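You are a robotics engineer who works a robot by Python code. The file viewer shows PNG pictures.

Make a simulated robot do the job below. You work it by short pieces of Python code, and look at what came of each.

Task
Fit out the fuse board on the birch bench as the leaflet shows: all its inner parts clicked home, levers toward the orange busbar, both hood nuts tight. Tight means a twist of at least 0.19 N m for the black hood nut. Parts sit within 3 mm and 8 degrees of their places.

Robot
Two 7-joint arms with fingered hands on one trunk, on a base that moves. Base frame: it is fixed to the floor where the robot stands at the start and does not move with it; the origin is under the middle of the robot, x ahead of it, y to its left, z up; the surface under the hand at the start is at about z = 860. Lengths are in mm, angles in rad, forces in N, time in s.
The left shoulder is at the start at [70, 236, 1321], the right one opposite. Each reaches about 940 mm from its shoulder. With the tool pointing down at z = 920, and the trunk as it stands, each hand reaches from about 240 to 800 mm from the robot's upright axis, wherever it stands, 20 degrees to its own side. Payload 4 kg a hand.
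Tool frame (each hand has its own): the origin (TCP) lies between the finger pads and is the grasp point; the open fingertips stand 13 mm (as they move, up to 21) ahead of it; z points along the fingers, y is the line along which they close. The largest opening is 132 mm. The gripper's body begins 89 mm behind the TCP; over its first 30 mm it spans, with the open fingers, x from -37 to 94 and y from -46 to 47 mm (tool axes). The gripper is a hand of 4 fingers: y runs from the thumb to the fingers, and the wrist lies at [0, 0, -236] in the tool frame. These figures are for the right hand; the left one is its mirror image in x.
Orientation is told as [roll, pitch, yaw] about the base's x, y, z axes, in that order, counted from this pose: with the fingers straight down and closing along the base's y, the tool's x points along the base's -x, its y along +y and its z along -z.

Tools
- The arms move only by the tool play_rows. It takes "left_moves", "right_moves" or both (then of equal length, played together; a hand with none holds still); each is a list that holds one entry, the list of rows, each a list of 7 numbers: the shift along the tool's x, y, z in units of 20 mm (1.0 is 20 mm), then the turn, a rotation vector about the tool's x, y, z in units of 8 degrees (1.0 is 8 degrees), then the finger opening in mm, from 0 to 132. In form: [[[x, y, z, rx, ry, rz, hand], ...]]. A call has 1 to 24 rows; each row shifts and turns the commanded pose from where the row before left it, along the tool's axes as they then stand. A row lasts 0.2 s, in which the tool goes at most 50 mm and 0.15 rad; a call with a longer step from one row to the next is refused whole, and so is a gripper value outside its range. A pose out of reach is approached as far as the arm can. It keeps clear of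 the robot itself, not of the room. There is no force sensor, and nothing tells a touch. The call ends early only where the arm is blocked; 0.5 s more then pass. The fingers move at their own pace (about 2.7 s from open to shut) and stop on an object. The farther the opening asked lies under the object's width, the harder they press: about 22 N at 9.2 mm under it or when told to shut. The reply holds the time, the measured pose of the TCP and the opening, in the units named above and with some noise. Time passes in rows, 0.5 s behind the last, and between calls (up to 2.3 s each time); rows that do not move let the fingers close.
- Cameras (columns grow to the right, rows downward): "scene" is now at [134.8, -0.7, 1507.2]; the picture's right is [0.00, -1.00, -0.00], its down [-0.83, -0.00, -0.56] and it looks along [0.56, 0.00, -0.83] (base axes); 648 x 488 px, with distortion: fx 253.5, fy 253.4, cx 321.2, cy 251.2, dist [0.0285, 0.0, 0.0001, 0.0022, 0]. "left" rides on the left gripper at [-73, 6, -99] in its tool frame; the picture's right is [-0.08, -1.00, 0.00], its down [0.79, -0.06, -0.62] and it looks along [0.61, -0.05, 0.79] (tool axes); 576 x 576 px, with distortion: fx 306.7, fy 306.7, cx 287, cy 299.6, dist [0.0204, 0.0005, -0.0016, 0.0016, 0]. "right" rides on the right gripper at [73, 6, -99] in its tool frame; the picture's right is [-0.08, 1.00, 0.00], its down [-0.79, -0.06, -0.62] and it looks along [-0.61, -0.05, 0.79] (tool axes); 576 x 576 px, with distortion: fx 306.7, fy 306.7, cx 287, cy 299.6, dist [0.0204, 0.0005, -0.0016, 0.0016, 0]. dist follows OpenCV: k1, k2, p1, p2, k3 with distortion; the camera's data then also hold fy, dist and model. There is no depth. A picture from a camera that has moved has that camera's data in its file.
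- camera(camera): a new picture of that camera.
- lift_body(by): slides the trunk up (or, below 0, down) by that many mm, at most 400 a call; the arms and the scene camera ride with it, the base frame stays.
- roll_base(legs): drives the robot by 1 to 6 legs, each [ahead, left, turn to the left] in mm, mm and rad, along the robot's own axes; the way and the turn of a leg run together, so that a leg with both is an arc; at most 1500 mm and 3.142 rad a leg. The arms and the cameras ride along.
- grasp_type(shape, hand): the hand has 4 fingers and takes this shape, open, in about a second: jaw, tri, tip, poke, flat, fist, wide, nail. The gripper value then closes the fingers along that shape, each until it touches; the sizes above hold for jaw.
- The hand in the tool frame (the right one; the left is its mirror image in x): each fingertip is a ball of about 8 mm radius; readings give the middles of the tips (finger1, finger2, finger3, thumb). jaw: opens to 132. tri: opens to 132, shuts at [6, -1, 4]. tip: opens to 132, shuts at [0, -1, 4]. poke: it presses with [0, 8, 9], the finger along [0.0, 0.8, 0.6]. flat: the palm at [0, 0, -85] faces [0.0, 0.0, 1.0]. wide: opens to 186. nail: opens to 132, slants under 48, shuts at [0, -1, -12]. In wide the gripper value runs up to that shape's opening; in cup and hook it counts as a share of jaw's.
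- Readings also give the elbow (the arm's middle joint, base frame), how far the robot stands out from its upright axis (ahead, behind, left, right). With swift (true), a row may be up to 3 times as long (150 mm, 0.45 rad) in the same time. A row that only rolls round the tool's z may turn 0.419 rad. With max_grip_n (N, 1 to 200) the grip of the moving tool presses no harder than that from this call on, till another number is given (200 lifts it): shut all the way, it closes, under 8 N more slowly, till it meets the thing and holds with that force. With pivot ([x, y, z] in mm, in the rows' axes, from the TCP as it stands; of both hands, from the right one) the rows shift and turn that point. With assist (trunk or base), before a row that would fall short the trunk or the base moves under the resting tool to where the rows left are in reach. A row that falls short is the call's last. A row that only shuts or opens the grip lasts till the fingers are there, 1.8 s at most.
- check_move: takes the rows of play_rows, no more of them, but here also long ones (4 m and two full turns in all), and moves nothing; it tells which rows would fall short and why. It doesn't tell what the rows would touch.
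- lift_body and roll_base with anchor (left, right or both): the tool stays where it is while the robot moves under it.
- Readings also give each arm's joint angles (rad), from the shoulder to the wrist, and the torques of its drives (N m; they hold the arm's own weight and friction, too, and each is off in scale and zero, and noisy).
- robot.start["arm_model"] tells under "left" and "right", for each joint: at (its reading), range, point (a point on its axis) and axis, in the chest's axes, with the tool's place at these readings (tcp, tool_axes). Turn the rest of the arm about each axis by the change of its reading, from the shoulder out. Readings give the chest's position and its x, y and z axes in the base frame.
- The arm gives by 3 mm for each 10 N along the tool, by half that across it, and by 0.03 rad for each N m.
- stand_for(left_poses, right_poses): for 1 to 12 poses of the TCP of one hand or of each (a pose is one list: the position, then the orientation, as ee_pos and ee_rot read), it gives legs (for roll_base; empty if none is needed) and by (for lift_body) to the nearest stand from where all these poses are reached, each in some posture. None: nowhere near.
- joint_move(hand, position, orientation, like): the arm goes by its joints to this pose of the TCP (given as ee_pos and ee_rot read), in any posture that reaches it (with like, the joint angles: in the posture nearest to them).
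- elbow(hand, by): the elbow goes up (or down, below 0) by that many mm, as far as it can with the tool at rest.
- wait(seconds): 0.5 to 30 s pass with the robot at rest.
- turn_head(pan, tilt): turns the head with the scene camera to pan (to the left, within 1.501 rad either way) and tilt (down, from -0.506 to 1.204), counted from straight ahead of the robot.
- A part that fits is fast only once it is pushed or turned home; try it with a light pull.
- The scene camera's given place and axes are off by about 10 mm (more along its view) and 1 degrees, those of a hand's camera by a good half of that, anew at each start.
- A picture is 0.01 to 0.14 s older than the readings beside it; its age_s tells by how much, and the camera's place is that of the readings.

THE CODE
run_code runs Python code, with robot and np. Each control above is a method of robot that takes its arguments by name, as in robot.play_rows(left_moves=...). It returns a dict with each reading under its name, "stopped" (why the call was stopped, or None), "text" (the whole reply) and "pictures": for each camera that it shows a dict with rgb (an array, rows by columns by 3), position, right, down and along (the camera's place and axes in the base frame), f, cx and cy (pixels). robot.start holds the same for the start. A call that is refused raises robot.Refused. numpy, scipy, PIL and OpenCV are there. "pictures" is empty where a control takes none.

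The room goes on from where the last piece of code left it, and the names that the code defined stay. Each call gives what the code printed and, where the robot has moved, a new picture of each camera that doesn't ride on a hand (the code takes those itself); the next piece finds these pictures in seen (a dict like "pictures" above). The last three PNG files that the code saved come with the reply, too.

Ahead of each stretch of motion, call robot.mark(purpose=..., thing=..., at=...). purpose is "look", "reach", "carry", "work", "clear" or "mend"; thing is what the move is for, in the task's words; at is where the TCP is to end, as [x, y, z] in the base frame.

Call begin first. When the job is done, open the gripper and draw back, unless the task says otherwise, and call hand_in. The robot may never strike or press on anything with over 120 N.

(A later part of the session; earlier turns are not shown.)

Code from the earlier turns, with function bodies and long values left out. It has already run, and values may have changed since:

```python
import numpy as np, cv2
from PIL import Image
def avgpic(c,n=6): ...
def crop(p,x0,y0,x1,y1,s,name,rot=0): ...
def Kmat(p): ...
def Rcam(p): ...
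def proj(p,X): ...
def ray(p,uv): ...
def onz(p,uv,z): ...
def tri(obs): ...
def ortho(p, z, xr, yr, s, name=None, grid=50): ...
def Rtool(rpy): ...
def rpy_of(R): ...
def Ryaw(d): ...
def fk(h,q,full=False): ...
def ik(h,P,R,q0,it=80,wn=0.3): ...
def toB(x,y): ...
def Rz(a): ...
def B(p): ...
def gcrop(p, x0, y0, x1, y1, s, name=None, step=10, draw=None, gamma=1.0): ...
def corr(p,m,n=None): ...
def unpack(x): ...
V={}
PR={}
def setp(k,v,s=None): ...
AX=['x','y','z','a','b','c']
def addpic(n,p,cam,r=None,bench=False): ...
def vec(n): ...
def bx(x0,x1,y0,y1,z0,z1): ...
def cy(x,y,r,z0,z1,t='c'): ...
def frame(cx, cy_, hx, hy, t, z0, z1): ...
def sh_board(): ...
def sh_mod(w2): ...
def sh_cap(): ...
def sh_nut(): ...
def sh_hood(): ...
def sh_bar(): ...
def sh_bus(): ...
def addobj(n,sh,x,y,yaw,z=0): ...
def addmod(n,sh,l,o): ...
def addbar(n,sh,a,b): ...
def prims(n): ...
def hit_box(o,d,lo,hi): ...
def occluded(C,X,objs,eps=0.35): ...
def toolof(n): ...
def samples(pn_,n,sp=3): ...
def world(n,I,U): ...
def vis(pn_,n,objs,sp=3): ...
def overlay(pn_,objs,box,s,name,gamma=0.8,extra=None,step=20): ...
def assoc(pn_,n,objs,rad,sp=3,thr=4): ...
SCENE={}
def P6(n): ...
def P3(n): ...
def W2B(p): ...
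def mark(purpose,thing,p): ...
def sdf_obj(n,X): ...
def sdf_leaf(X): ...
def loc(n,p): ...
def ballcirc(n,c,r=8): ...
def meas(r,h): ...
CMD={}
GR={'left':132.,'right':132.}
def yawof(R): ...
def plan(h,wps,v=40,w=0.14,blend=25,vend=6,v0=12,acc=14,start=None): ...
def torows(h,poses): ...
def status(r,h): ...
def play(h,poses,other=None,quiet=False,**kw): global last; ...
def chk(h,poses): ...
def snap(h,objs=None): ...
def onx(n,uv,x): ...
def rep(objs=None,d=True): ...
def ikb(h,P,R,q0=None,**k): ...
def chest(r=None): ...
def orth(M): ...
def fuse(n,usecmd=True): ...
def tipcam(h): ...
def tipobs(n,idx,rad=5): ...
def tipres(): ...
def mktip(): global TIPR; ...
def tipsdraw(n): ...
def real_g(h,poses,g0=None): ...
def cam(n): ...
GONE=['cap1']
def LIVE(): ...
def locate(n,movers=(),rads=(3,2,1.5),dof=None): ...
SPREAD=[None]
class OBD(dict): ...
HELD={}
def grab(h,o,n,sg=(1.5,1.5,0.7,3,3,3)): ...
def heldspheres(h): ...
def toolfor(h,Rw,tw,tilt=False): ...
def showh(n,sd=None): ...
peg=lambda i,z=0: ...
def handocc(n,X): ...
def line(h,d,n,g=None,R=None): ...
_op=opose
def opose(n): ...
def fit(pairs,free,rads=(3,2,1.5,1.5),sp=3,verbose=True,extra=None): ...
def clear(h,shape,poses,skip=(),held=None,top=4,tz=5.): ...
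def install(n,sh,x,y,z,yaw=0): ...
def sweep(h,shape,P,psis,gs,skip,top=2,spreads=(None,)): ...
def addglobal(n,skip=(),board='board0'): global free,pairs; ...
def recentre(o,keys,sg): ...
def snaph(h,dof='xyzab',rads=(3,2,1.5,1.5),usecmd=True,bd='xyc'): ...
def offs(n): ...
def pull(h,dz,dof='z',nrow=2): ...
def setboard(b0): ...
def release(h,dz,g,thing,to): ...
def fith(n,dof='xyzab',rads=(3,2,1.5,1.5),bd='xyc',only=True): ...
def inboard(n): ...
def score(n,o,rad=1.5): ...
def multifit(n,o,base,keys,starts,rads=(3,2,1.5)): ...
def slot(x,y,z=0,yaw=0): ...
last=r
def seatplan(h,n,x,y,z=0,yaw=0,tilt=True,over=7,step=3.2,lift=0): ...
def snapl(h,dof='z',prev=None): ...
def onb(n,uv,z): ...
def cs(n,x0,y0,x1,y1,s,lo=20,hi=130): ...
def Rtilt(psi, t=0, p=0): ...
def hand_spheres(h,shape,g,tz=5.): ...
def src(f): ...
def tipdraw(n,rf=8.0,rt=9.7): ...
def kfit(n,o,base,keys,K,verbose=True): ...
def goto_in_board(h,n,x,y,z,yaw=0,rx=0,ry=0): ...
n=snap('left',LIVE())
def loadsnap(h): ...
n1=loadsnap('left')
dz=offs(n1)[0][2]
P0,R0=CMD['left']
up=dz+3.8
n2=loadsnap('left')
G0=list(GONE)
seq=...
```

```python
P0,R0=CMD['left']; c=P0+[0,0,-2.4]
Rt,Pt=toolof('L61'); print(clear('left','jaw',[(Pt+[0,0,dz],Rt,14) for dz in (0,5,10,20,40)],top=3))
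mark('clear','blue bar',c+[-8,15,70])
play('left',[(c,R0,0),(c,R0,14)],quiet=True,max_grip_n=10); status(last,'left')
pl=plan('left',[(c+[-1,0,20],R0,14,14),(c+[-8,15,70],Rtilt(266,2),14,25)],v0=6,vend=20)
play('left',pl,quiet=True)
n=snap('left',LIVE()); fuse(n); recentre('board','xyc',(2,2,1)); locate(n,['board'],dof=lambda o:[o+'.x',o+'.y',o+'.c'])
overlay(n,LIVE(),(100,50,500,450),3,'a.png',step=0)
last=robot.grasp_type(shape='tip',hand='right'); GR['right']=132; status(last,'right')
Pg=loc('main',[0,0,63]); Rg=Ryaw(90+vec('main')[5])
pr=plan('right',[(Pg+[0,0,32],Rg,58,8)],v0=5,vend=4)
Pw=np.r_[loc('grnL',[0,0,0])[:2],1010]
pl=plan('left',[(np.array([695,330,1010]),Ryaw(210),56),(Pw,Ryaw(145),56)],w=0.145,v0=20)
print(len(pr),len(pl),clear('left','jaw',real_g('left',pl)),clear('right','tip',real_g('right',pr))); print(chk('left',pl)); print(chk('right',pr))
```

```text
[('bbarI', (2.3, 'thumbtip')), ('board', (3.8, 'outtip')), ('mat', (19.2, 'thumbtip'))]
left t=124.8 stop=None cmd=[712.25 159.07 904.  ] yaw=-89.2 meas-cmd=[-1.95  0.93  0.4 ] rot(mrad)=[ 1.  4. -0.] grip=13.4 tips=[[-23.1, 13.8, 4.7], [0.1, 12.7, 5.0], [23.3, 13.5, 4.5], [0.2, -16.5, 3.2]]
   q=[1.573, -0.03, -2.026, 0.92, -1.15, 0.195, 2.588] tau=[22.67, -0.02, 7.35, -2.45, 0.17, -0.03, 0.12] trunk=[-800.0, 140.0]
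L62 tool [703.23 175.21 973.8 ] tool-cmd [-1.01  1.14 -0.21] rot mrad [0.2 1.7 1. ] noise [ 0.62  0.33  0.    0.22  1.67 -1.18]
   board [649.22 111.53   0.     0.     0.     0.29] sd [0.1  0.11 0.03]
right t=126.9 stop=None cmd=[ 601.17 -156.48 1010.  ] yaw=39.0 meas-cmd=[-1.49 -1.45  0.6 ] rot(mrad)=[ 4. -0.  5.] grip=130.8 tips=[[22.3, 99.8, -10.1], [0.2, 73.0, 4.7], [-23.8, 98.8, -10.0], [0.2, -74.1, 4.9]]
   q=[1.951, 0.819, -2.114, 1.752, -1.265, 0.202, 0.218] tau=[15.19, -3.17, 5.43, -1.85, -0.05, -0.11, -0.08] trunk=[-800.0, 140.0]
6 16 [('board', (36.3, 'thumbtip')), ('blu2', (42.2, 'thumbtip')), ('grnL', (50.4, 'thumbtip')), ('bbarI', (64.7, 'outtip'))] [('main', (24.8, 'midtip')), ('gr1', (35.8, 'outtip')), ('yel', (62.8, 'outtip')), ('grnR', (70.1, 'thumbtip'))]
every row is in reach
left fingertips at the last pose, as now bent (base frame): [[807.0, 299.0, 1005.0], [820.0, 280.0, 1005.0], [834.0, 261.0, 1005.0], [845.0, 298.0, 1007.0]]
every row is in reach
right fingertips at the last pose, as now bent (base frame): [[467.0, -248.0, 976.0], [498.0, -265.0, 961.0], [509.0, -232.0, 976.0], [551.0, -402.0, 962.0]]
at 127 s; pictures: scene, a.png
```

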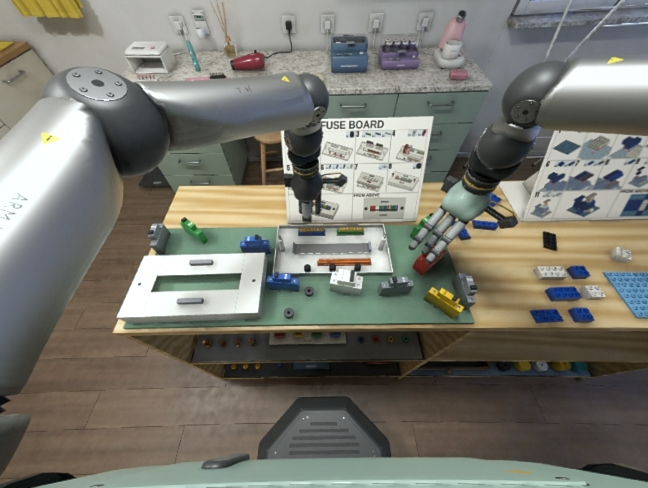

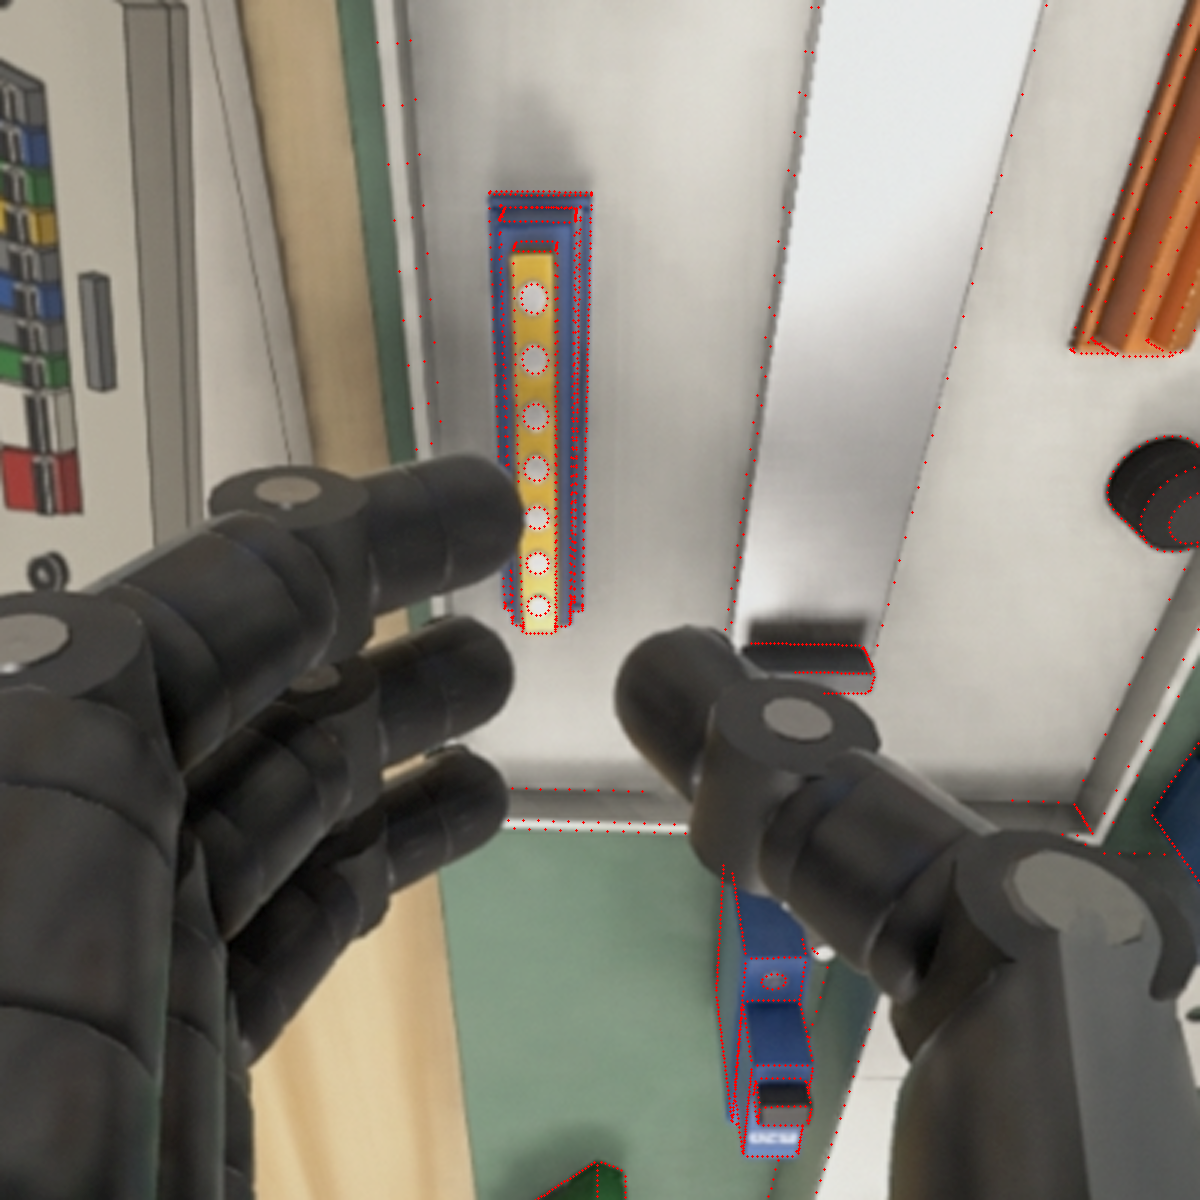

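```python
pr=plan('right',[(Pg+[0,0,28],Rg,58,4.5)],v0=3,vend=3); print(len(pr))
mark('reach','red MAIN switch',Pg)
play('right',pr,other=pl)
n=snap('right',LIVE()); fuse(n); d=locate(n,['main'])
overlay(n,LIVE(),(0,0,576,576),2,'a.png',step=0)
overlay(n,LIVE(),(180,150,420,390),5,'b.png',step=0)
```

```text
11
right t=131.2 stop=None cmd=[ 601.17 -156.48  961.31] yaw=38.9 meas-cmd=[-0.11 -0.17  1.19] rot(mrad)=[ 2. -1.  6.] grip=58.2 tips=[[23.8, 101.9, -11.9], [-0.5, 36.8, 5.1], [-22.8, 99.7, -9.6], [0.5, -39.2, 3.8]]
   q=[1.85, 0.805, -2.133, 1.719, -1.183, 0.134, 0.209] tau=[15.53, -2.42, 5.17, -1.47, -0.08, -0.14, -0.11] trunk=[-800.0, 140.0]
left t=131.2 stop=None cmd=[ 705.75  528.05 1010.  ] yaw=145.0 meas-cmd=[-2.33  1.75  0.  ] rot(mrad)=[ 5.  7. -3.] grip=55.6 tips=[[-23.5, 35.6, 5.4], [0.0, 35.9, 4.6], [23.3, 35.3, 5.4], [-0.9, -37.3, 2.9]]
   q=[1.899, 0.59, -2.321, 1.11, -1.18, 0.485, -0.108] tau=[21.02, -2.15, 7.52, -3.65, 0.06, -0.06, 0.14] trunk=[-800.0, 140.0]
R63 tool [ 601.7  -156.61  962.76] tool-cmd [ 0.53 -0.13  1.45] rot mrad [ 0.2 -1.5  6. ] noise [ 0.6   0.34  0.79 -0.95  0.52  0.13]
   main [ 601.05 -156.64    0.      0.      0.    -50.67] sd [0.06 0.05 0.11]
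at 131 s; pictures: scene, a.png, b.png
```

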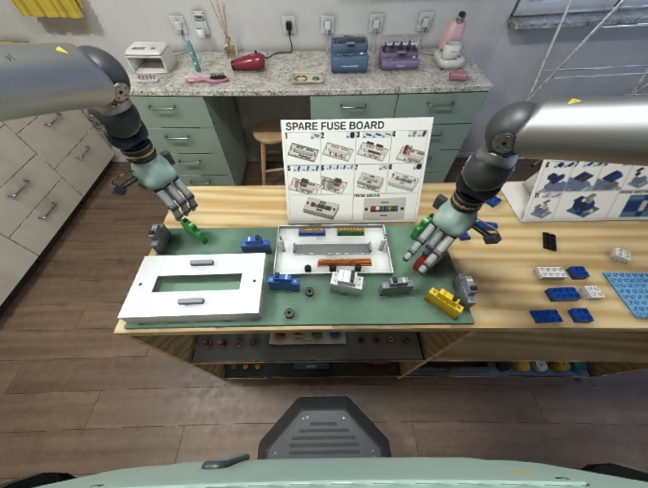

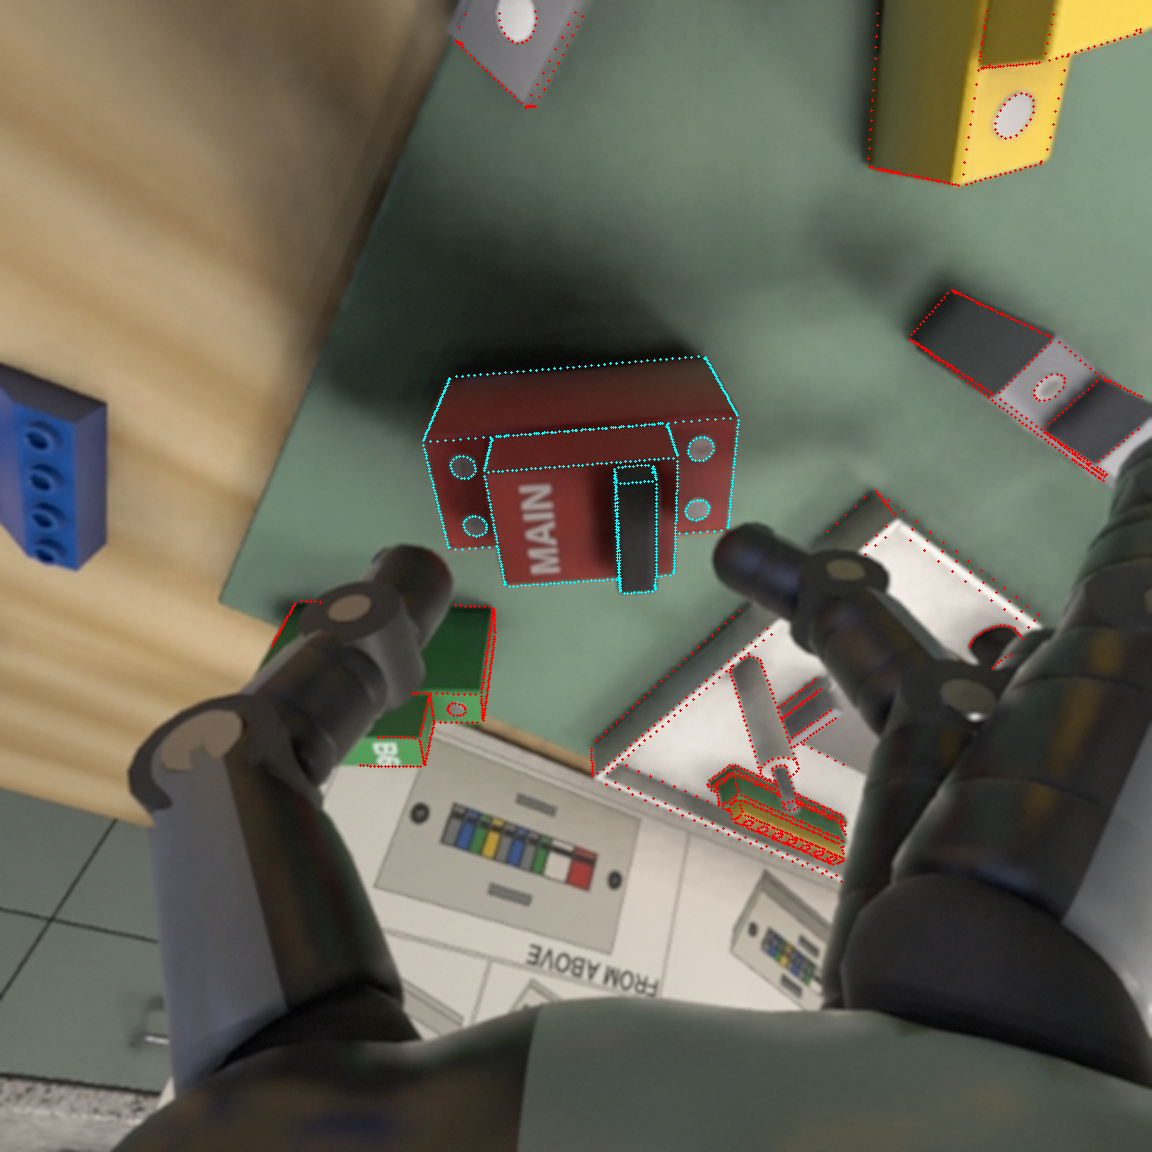

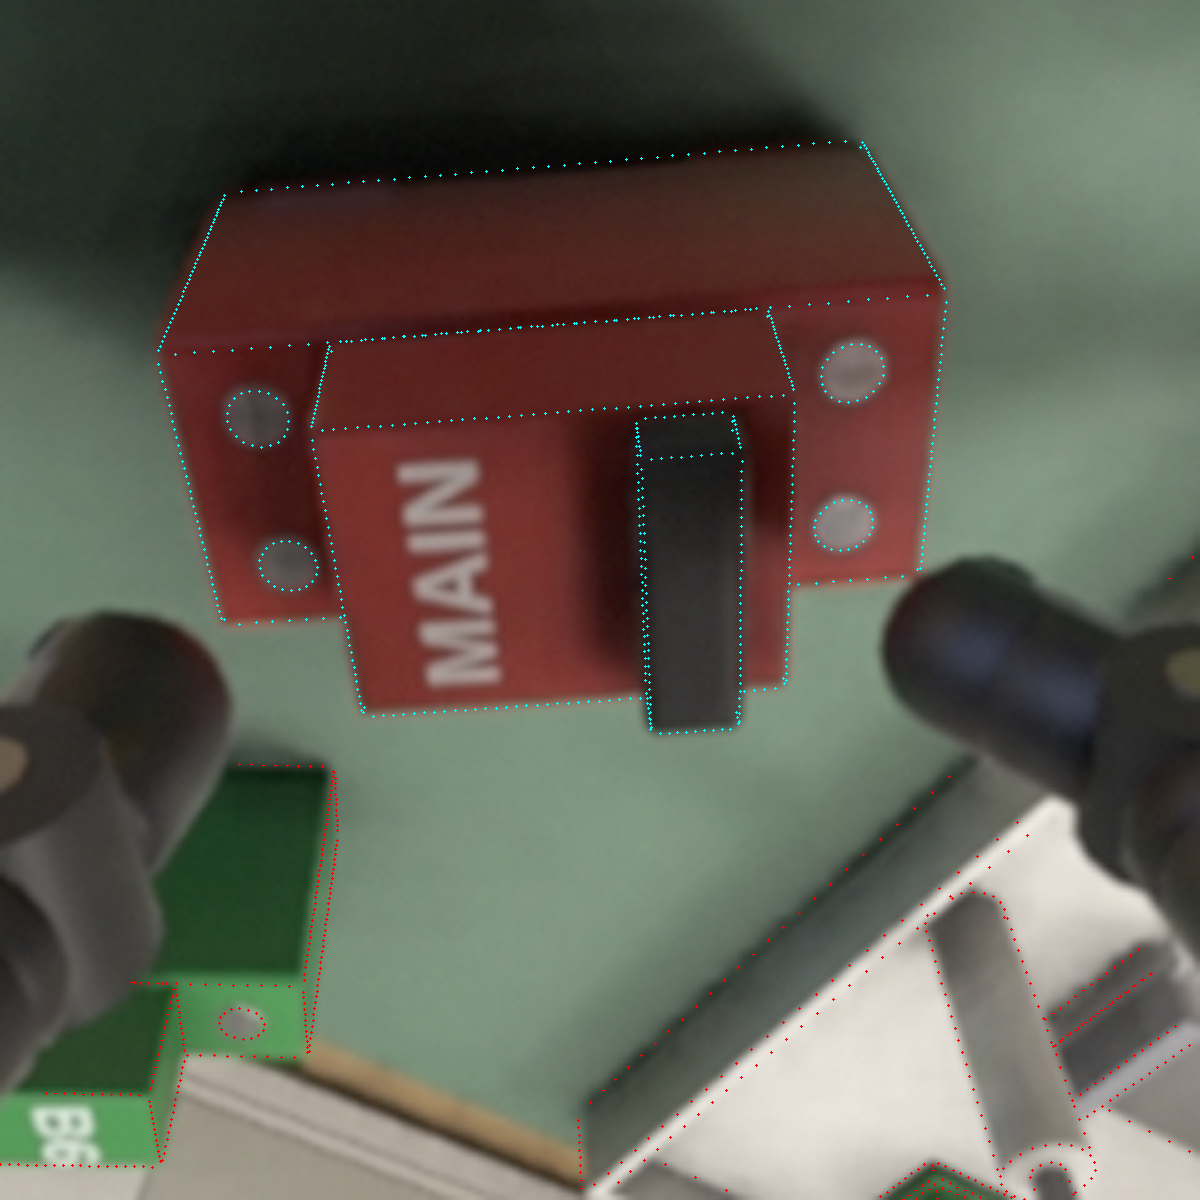

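```python
def pick_mod(h,o,n,flip=0,tilt=0,z=62.6,grip=15):
    dP,dR=offs(n); Pg=loc(o,[0,0,z]); Rg=Rtilt(90+flip+vec(o)[5],tilt); Rc=dR.T@Rg; g=GR[h]
    print(clear(h,'tip',[(Pg+[0,0,dz],Rg,g) for dz in (0,5,10,20,28)],top=3))
    play(h,plan(h,[(Pg-dP+[0,0,14],Rc,g,14),(Pg-dP,Rc,g,10)],vend=4))
    n=snap(h,LIVE()); fuse(n); locate(n,[o])
    R,t=toolof(n); Rb,tb=opose(o); q=Rb.T@(t-tb); print('tool in module',q)
    if abs(q[0])<2 and abs(q[1])<1.8 and abs(q[2]-z)<1.3:
        grab(h,o,n)
        play(h,[(CMD[h][0],CMD[h][1],0)],max_grip_n=grip)
        m=snap(h,LIVE()); fuse(m); SCENE[m].append(f'{o}h@{m}')
        fit([(m,a) for a in LIVE()],P6(m),rads=(3,2,1.5),verbose=False)
        recentre(o+'h','xyzabc',(1,2,1,2,2,3))
        sd=multifit(m,f'{o}h@{m}',o+'h','xyzabc',[{},{'y':1},{'y':-1},{'y':-2},{'y':2}]); showh(m,sd)
        overlay(m,SCENE[m],(150,120,440,400),4,'a.png',step=0)
        return m
    overlay(n,SCENE[n],(150,120,440,400),4,'a.png',step=0); print('NOT CLOSED'); return n
m=pick_mod('right','main','R63')
```

```text
[('main', (0.7, 'midtip')), ('gr1', (14.5, 'outtip')), ('yel', (40.1, 'outtip'))]
right t=132.3 stop=None cmd=[ 600.52 -156.51  931.46] yaw=39.0 meas-cmd=[-1.25  1.17  2.54] rot(mrad)=[ 5. -1.  3.] grip=58.2 tips=[[23.8, 101.9, -11.9], [0.3, 35.4, 3.6], [-22.8, 99.7, -9.6], [0.5, -39.2, 3.8]]
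   q=[1.789, 0.794, -2.14, 1.688, -1.14, 0.106, 0.197] tau=[13.4, -2.35, 4.25, -1.23, 0.0, -0.18, -0.17] trunk=[-800.0, 140.0]
R64 tool [ 600.76 -155.95  934.51] tool-cmd [0.24 0.56 3.05] rot mrad [ 3.  -1.1  2.8] noise [ 0.57  0.26  1.3  -0.51 -0.49 -0.8 ]
   main [ 600.44 -156.81    0.      0.      0.    -51.03] sd [0.07 0.05 0.11]
tool in module [-0.47  0.79 64.2 ]
NOT CLOSED
at 132 s; pictures: scene, a.png
```

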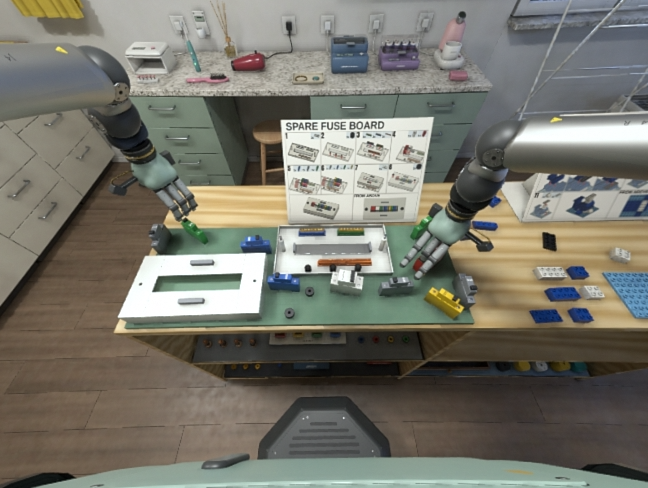

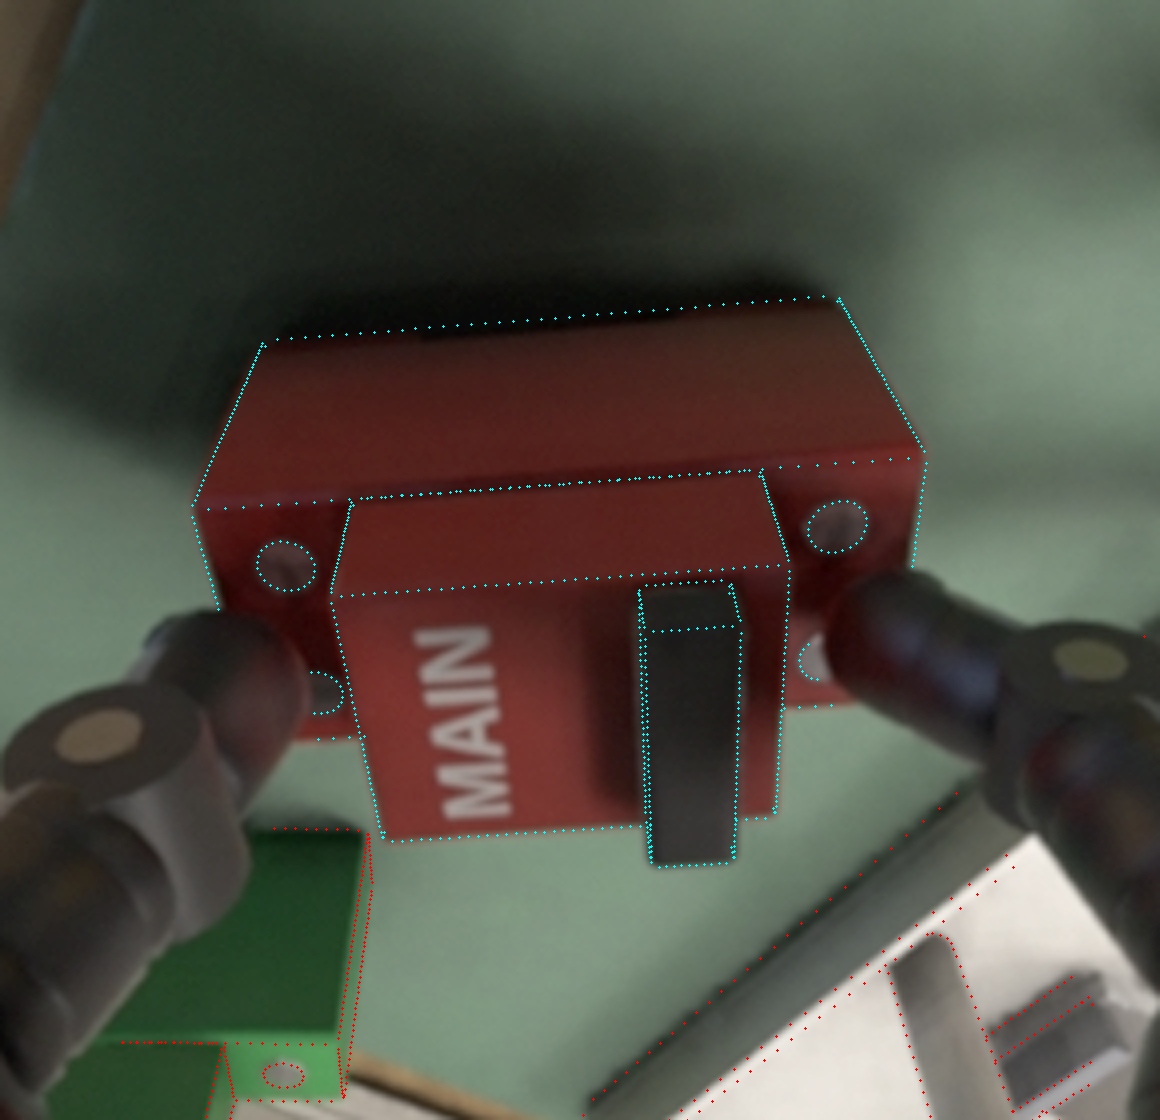

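```python
def close_mod(h,o,n,dz=0,grip=15):
    grab(h,o,n)
    play(h,[(CMD[h][0]+[0,0,dz],CMD[h][1],0)]+([(CMD[h][0]+[0,0,dz],CMD[h][1],0)]*3 if dz else []),max_grip_n=grip)
    m=snap(h,LIVE()); fuse(m); SCENE[m].append(f'{o}h@{m}')
    fit([(m,a) for a in LIVE()],P6(m),rads=(3,2,1.5),verbose=False)
    recentre(o+'h','xyzabc',(1,2,1,2,2,3))
    sd=multifit(m,f'{o}h@{m}',o+'h','xyzabc',[{},{'y':1},{'y':-1},{'y':-2},{'y':2}]); showh(m,sd)
    overlay(m,SCENE[m],(150,120,440,400),4,'a.png',step=0)
    return m
m=close_mod('right','main','R64',1.7)
```

```text
mainh [ -0.88  -0.62 -64.2   -0.08  -0.14 -90.18]
right t=133.6 stop=None cmd=[ 600.52 -156.51  933.16] yaw=39.0 meas-cmd=[-0.61  1.48  1.84] rot(mrad)=[8. 1. 7.] grip=48.9 tips=[[23.8, 101.9, -11.9], [0.2, 32.1, 5.3], [-22.3, 100.1, -8.9], [-0.4, -35.4, 3.5]]
   q=[1.791, 0.794, -2.138, 1.689, -1.141, 0.11, 0.197] tau=[14.17, -1.2, 4.08, -2.22, -0.18, -0.78, -0.16] trunk=[-800.0, 140.0]
scores [266, 229, 263, 263, 158] mainh [  0.68  -0.72 -65.24   1.63   0.57 -89.63] sd [0.09 0.09 0.12 0.11 0.09 0.12]
R65 tool-cmd [0.24 1.3  2.57] rot mrad [5.8 2.4 5.2] noise [ 0.55  0.7   1.29 -2.01  1.2  -1.42]
  in hand [  0.68  -0.72 -65.24   1.63   0.57 -89.63] sd [0.09 0.09 0.12 0.11 0.09 0.12] | in board [ -49.1  -266.25    0.18] [  1.67   0.96 -50.63]
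at 134 s; pictures: scene, a.png
```

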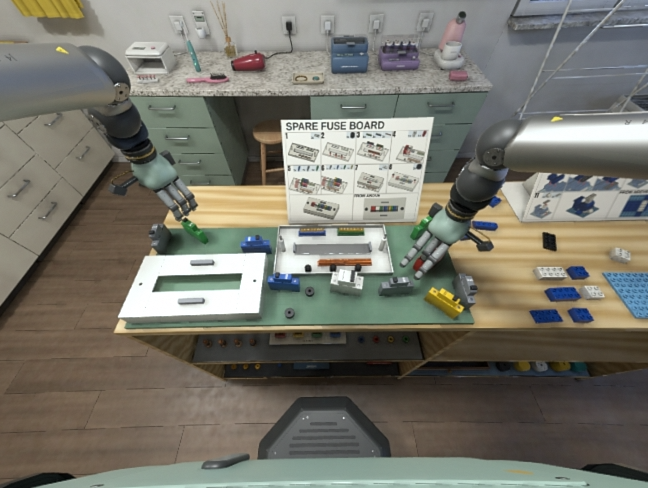

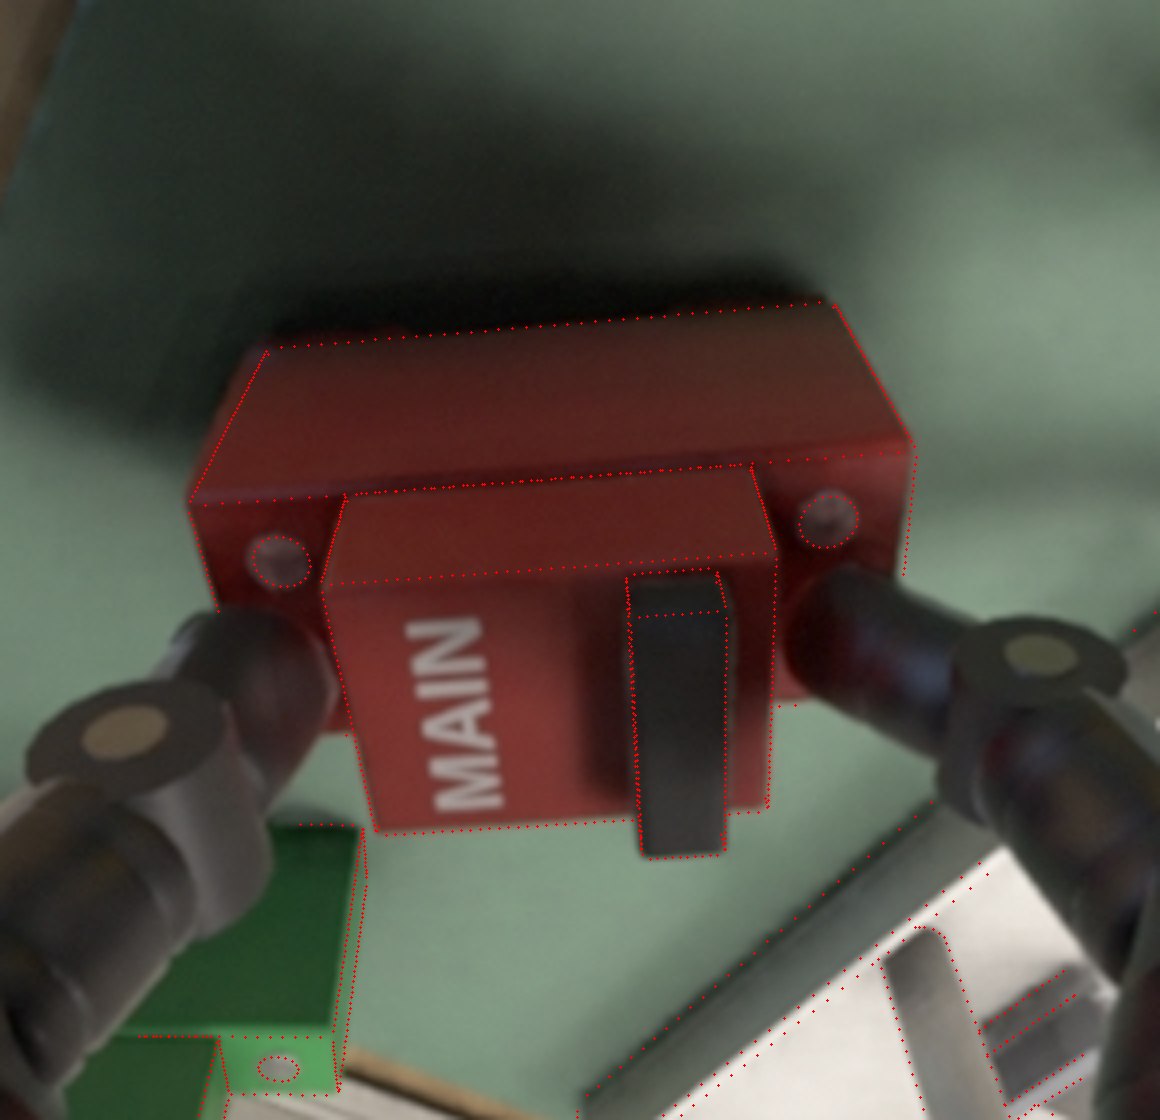

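```python
r=robot.camera(camera='right'); print(r.keys()); print(r['text'][:1500])
n=snap('right',LIVE()); fuse(n)
Image.fromarray(np.hstack([cs('R64',170,230,420,350,3,0,130),cs('R65',170,230,420,350,3,0,130)])).save('a.png')
gcrop(cam(n),170,230,420,350,6,'b.png',draw=tipdraw('R65'),gamma=0.6,step=0)
```

```text
dict_keys(['stopped', 'text', 'taken', 'pictures'])
taken
at 134 s; pictures: a.png, b.png
```

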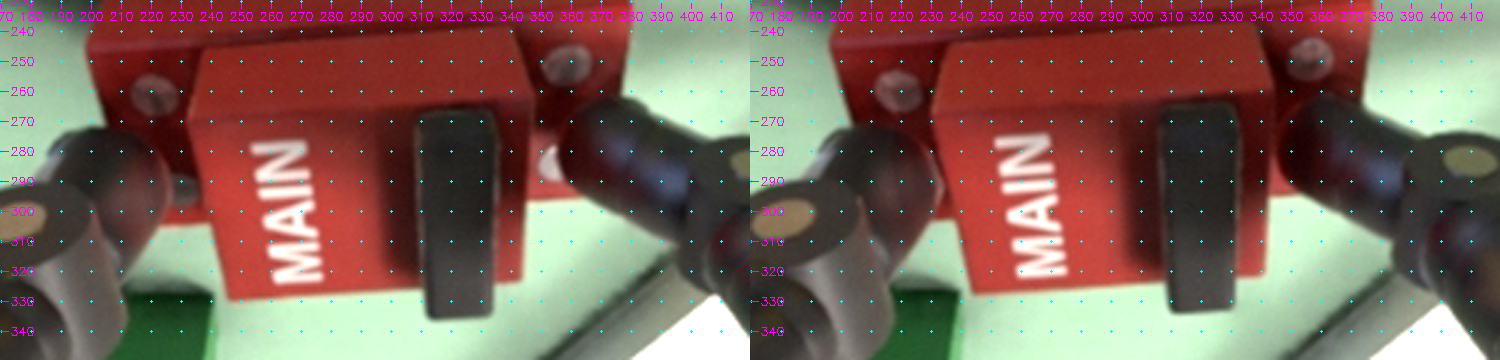

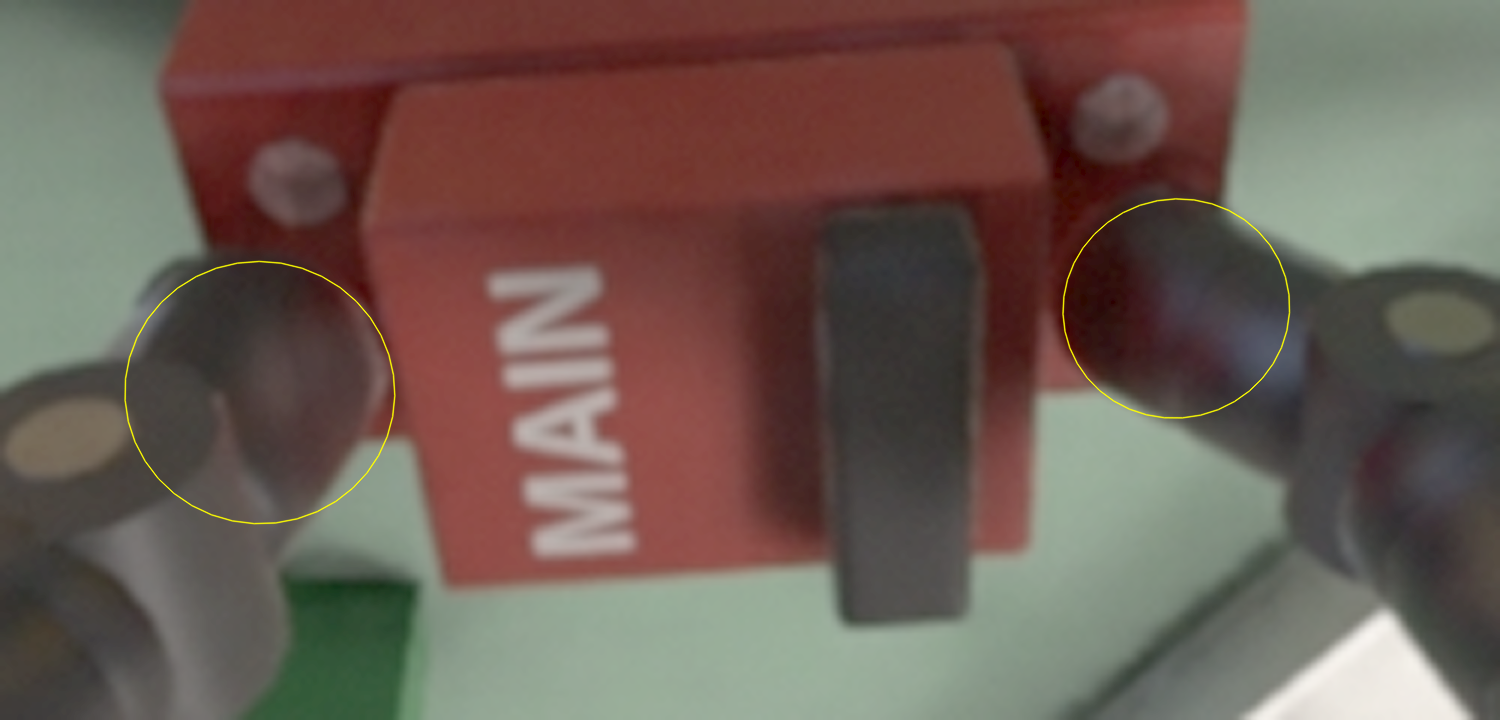

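```python
P0,R0=CMD['right']
play('right',[(P0+[0,0,1.2],R0,0),(P0+[0,0,2],R0,0)])
m=snap('right',LIVE()); fuse(m); SCENE[m].append(f'mainh@{m}')
fit([(m,a) for a in LIVE()],P6(m),rads=(3,2,1.5),verbose=False)
recentre('mainh','xyzabc',(1,2,2,2,2,3))
sd=multifit(m,f'mainh@{m}','mainh','xyzabc',[{},{'y':1},{'y':-1},{'z':-1},{'z':-2}]); showh(m,sd)
overlay(m,SCENE[m],(150,120,440,400),4,'a.png',step=0)
```

```text
right t=134.5 stop=None cmd=[ 600.52 -156.51  935.16] yaw=39.0 meas-cmd=[ 0.57 -0.56  0.94] rot(mrad)=[ 2. -0.  3.] grip=41.4 tips=[[23.3, 100.0, -10.5], [-0.4, 23.9, 5.2], [-23.6, 97.7, -7.9], [0.8, -34.3, 3.1]]
   q=[1.792, 0.796, -2.138, 1.693, -1.145, 0.103, 0.201] tau=[15.14, -1.76, 5.1, -1.23, -0.04, -0.2, -0.1] trunk=[-800.0, 140.0]
scores [150, 148, 237, 150, 112] mainh [  1.56  -3.58 -67.12   0.9    0.51 -89.9 ] sd [0.13 0.12 0.2  0.12 0.11 0.14]
R67 tool-cmd [0.55 0.08 0.64] rot mrad [0.8 0.8 4.2] noise [ 0.53  0.32  0.02 -0.99  0.74  0.76]
  in hand [  1.56  -3.58 -67.12   0.9    0.51 -89.9 ] sd [0.13 0.12 0.2  0.12 0.11 0.14] | in board [ -46.22 -269.47   -1.63] [  0.82   0.62 -50.96]
at 134 s; pictures: scene, a.png
```

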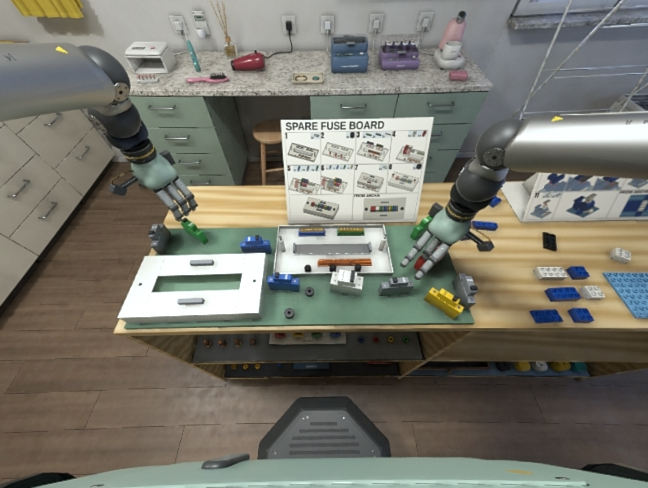

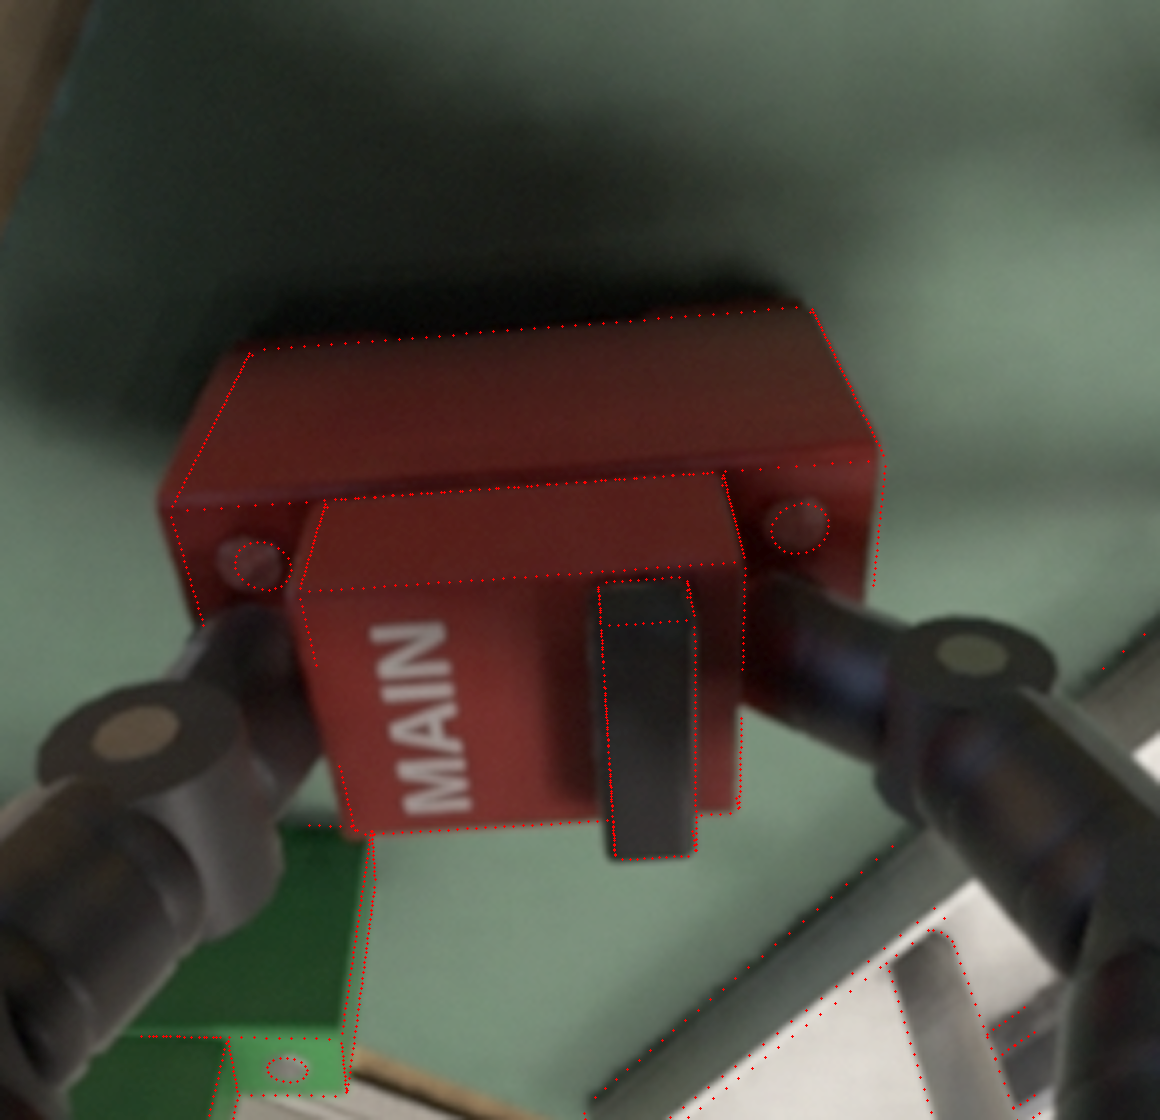

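```python
for a,v_ in zip(AX,[-0.5,-4.5,-65.6,0,0,-90]): V['mainh.'+a]=v_
recentre('mainh','xyzabc',(1.5,2,1.5,2,2,3))
sd=multifit('R67','mainh@R67','mainh','xyzabc',[{},{'y':.7},{'y':-.7},{'x':1},{'x':-1},{'z':1}]); showh('R67',sd)
overlay('R67',SCENE['R67'],(170,170,400,350),5,'a.png',step=0,gamma=0.55)
SLOT=dict(main=90,rcd=54,grnL=27,gr3=9,blu2=-9,gr1=-27,yel=-45,grnR=-63,blu1=-81,gr2=-99)
Rw,tw=slot(0,90,4); Pt,Rt=toolfor('right',Rw,tw,True); print(Pt,yawof(Rt))
for s_ in (102,90,77):
    SPREAD[0]=s_; print(s_,clear('right','tip',[(Pt+[0,0,dz],Rt,41) for dz in (0,5,10,20)],top=4))
SPREAD[0]=None
```

```text
scores [241, 239, 241, 260, 241, 241] mainh [  0.79  -4.02 -65.01   1.47   0.78 -89.96] sd [0.11 0.09 0.14 0.12 0.09 0.14]
R67 tool-cmd [0.55 0.08 0.64] rot mrad [0.8 0.8 4.2] noise [ 0.53  0.32  0.02 -0.99  0.74  0.76]
  in hand [  0.79  -4.02 -65.01   1.47   0.78 -89.96] sd [0.11 0.09 0.14 0.12 0.09 0.14] | in board [ -46.54 -270.3     0.48] [  1.39   0.89 -51.02]
[643.86 202.38 945.74] 90.2511618482993
102 [('blu1', (11.3, 'outtip')), ('board', (42.5, 'thumbtip')), ('bbarI', (44.4, 'thumbtip')), ('capP0', (48.9, 'midtip'))]
90 [('blu1', (14.6, 'outtip')), ('board', (42.5, 'thumbtip')), ('bbarI', (44.4, 'thumbtip')), ('capP0', (47.0, 'outtip'))]
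77 [('blu1', (26.4, 'outtip')), ('capP0', (37.9, 'outtip')), ('board', (42.3, 'outtip')), ('bbarI', (44.4, 'thumbtip'))]
at 134 s; pictures: a.png
```

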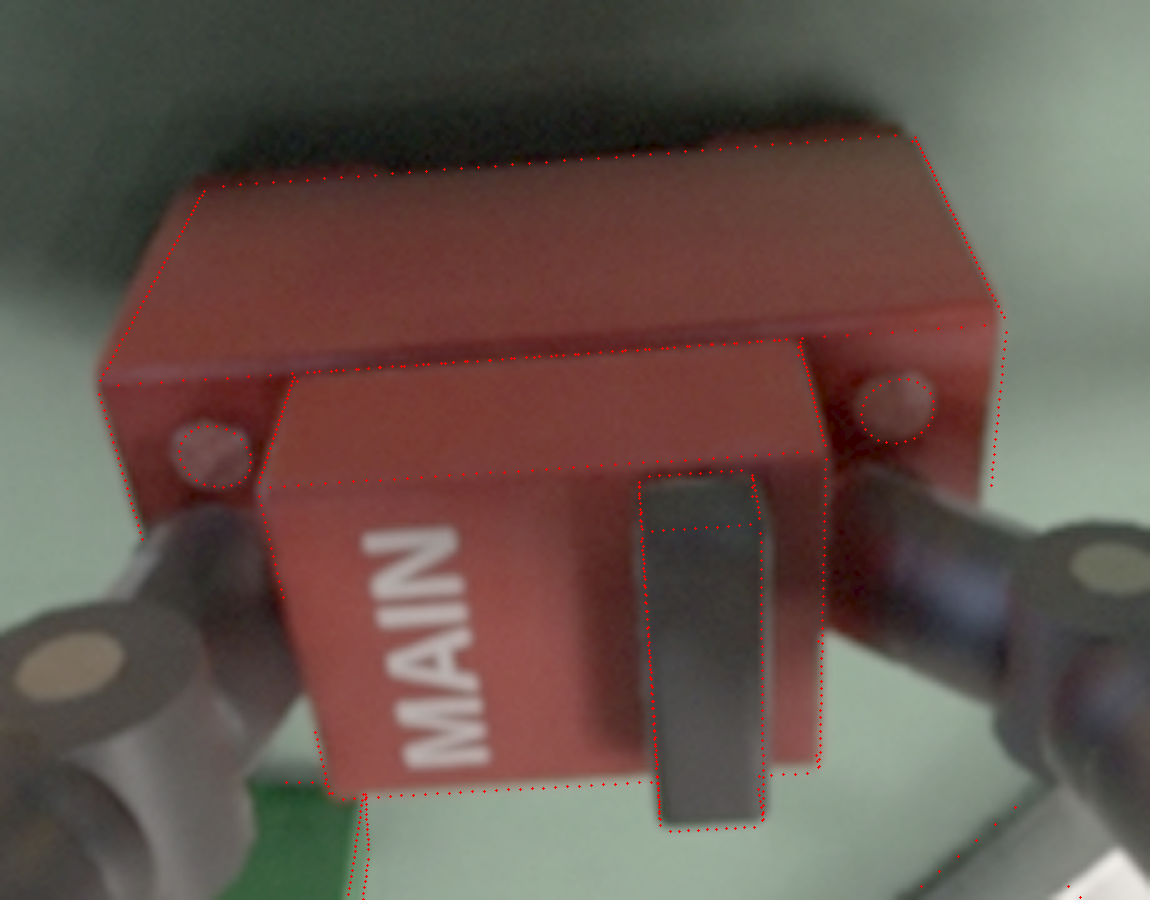

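```python
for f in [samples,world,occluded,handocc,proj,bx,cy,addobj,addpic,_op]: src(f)
Image.fromarray(cs('L44',370,160,576,400,5,40,220)).save('a.png')
Image.fromarray(cs('R64',185,180,395,345,6,0,130)).save('b.png')
```

```text
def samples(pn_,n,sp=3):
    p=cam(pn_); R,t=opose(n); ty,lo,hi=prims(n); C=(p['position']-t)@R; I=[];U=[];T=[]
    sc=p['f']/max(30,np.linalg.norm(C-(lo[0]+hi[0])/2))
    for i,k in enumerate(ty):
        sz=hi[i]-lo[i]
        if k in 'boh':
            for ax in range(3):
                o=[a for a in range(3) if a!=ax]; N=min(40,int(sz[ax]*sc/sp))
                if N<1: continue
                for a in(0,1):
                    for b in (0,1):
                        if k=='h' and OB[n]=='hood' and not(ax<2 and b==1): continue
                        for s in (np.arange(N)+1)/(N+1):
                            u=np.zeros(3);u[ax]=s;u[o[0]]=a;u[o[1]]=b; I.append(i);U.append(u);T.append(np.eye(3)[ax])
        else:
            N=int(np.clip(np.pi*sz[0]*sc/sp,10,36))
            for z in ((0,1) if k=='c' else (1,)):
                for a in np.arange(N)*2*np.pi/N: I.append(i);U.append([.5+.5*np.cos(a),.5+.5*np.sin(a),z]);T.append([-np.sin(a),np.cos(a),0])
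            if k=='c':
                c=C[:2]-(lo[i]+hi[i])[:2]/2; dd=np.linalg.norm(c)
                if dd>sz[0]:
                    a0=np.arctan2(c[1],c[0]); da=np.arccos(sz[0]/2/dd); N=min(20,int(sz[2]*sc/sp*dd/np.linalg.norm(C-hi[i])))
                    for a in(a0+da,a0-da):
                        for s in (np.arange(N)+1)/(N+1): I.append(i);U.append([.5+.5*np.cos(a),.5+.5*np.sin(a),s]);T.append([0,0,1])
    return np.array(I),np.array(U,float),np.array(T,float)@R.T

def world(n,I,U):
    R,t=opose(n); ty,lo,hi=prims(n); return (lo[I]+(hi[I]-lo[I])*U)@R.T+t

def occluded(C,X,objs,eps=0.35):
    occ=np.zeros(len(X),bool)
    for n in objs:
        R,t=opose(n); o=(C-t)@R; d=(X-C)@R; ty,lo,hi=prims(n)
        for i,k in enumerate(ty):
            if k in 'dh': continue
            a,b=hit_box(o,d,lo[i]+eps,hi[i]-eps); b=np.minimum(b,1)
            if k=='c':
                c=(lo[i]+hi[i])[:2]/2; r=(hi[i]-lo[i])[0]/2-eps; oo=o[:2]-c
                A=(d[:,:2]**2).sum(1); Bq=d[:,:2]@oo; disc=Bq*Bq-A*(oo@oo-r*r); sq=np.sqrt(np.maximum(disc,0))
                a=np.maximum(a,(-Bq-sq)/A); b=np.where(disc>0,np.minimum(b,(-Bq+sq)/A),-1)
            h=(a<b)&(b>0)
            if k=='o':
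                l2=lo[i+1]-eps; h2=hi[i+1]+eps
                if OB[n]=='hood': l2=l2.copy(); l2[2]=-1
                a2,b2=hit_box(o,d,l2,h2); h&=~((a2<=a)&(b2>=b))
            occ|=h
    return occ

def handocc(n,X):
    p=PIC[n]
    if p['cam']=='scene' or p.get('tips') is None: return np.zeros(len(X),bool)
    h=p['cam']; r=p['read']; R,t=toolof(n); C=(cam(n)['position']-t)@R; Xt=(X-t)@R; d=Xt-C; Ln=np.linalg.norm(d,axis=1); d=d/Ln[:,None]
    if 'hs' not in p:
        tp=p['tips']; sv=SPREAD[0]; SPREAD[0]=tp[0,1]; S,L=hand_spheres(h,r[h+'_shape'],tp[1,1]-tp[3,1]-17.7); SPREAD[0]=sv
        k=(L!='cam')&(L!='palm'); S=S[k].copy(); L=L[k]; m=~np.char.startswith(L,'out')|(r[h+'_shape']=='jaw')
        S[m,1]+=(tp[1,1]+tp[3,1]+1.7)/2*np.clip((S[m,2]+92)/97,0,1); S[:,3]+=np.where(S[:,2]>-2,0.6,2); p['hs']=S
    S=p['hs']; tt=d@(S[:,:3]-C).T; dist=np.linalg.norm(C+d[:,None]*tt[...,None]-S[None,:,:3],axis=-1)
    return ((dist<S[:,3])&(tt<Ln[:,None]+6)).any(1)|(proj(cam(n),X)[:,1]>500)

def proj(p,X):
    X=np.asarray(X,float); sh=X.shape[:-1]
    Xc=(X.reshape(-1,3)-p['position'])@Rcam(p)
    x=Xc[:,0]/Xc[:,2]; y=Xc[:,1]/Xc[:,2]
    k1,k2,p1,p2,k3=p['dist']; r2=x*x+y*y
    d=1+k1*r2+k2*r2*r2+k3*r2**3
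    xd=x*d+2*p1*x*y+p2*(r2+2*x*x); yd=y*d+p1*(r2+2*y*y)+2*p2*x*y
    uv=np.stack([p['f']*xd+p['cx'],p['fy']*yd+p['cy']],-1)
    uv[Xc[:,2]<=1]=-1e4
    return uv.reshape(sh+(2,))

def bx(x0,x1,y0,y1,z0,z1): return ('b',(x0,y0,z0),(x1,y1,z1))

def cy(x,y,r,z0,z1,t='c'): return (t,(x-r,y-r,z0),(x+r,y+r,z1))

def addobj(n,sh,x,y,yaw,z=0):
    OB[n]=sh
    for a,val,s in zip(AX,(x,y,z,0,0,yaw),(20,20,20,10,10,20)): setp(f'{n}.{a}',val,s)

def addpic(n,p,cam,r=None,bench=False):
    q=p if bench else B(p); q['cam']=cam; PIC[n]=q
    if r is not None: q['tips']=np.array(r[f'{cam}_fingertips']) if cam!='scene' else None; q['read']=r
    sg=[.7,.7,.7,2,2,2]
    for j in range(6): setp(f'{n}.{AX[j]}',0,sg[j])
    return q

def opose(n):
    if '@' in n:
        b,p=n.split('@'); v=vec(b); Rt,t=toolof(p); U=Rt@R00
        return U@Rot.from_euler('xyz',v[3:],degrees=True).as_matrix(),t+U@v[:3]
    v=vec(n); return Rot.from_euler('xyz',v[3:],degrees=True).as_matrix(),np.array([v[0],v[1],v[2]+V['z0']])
at 134 s; pictures: a.png, b.png
```

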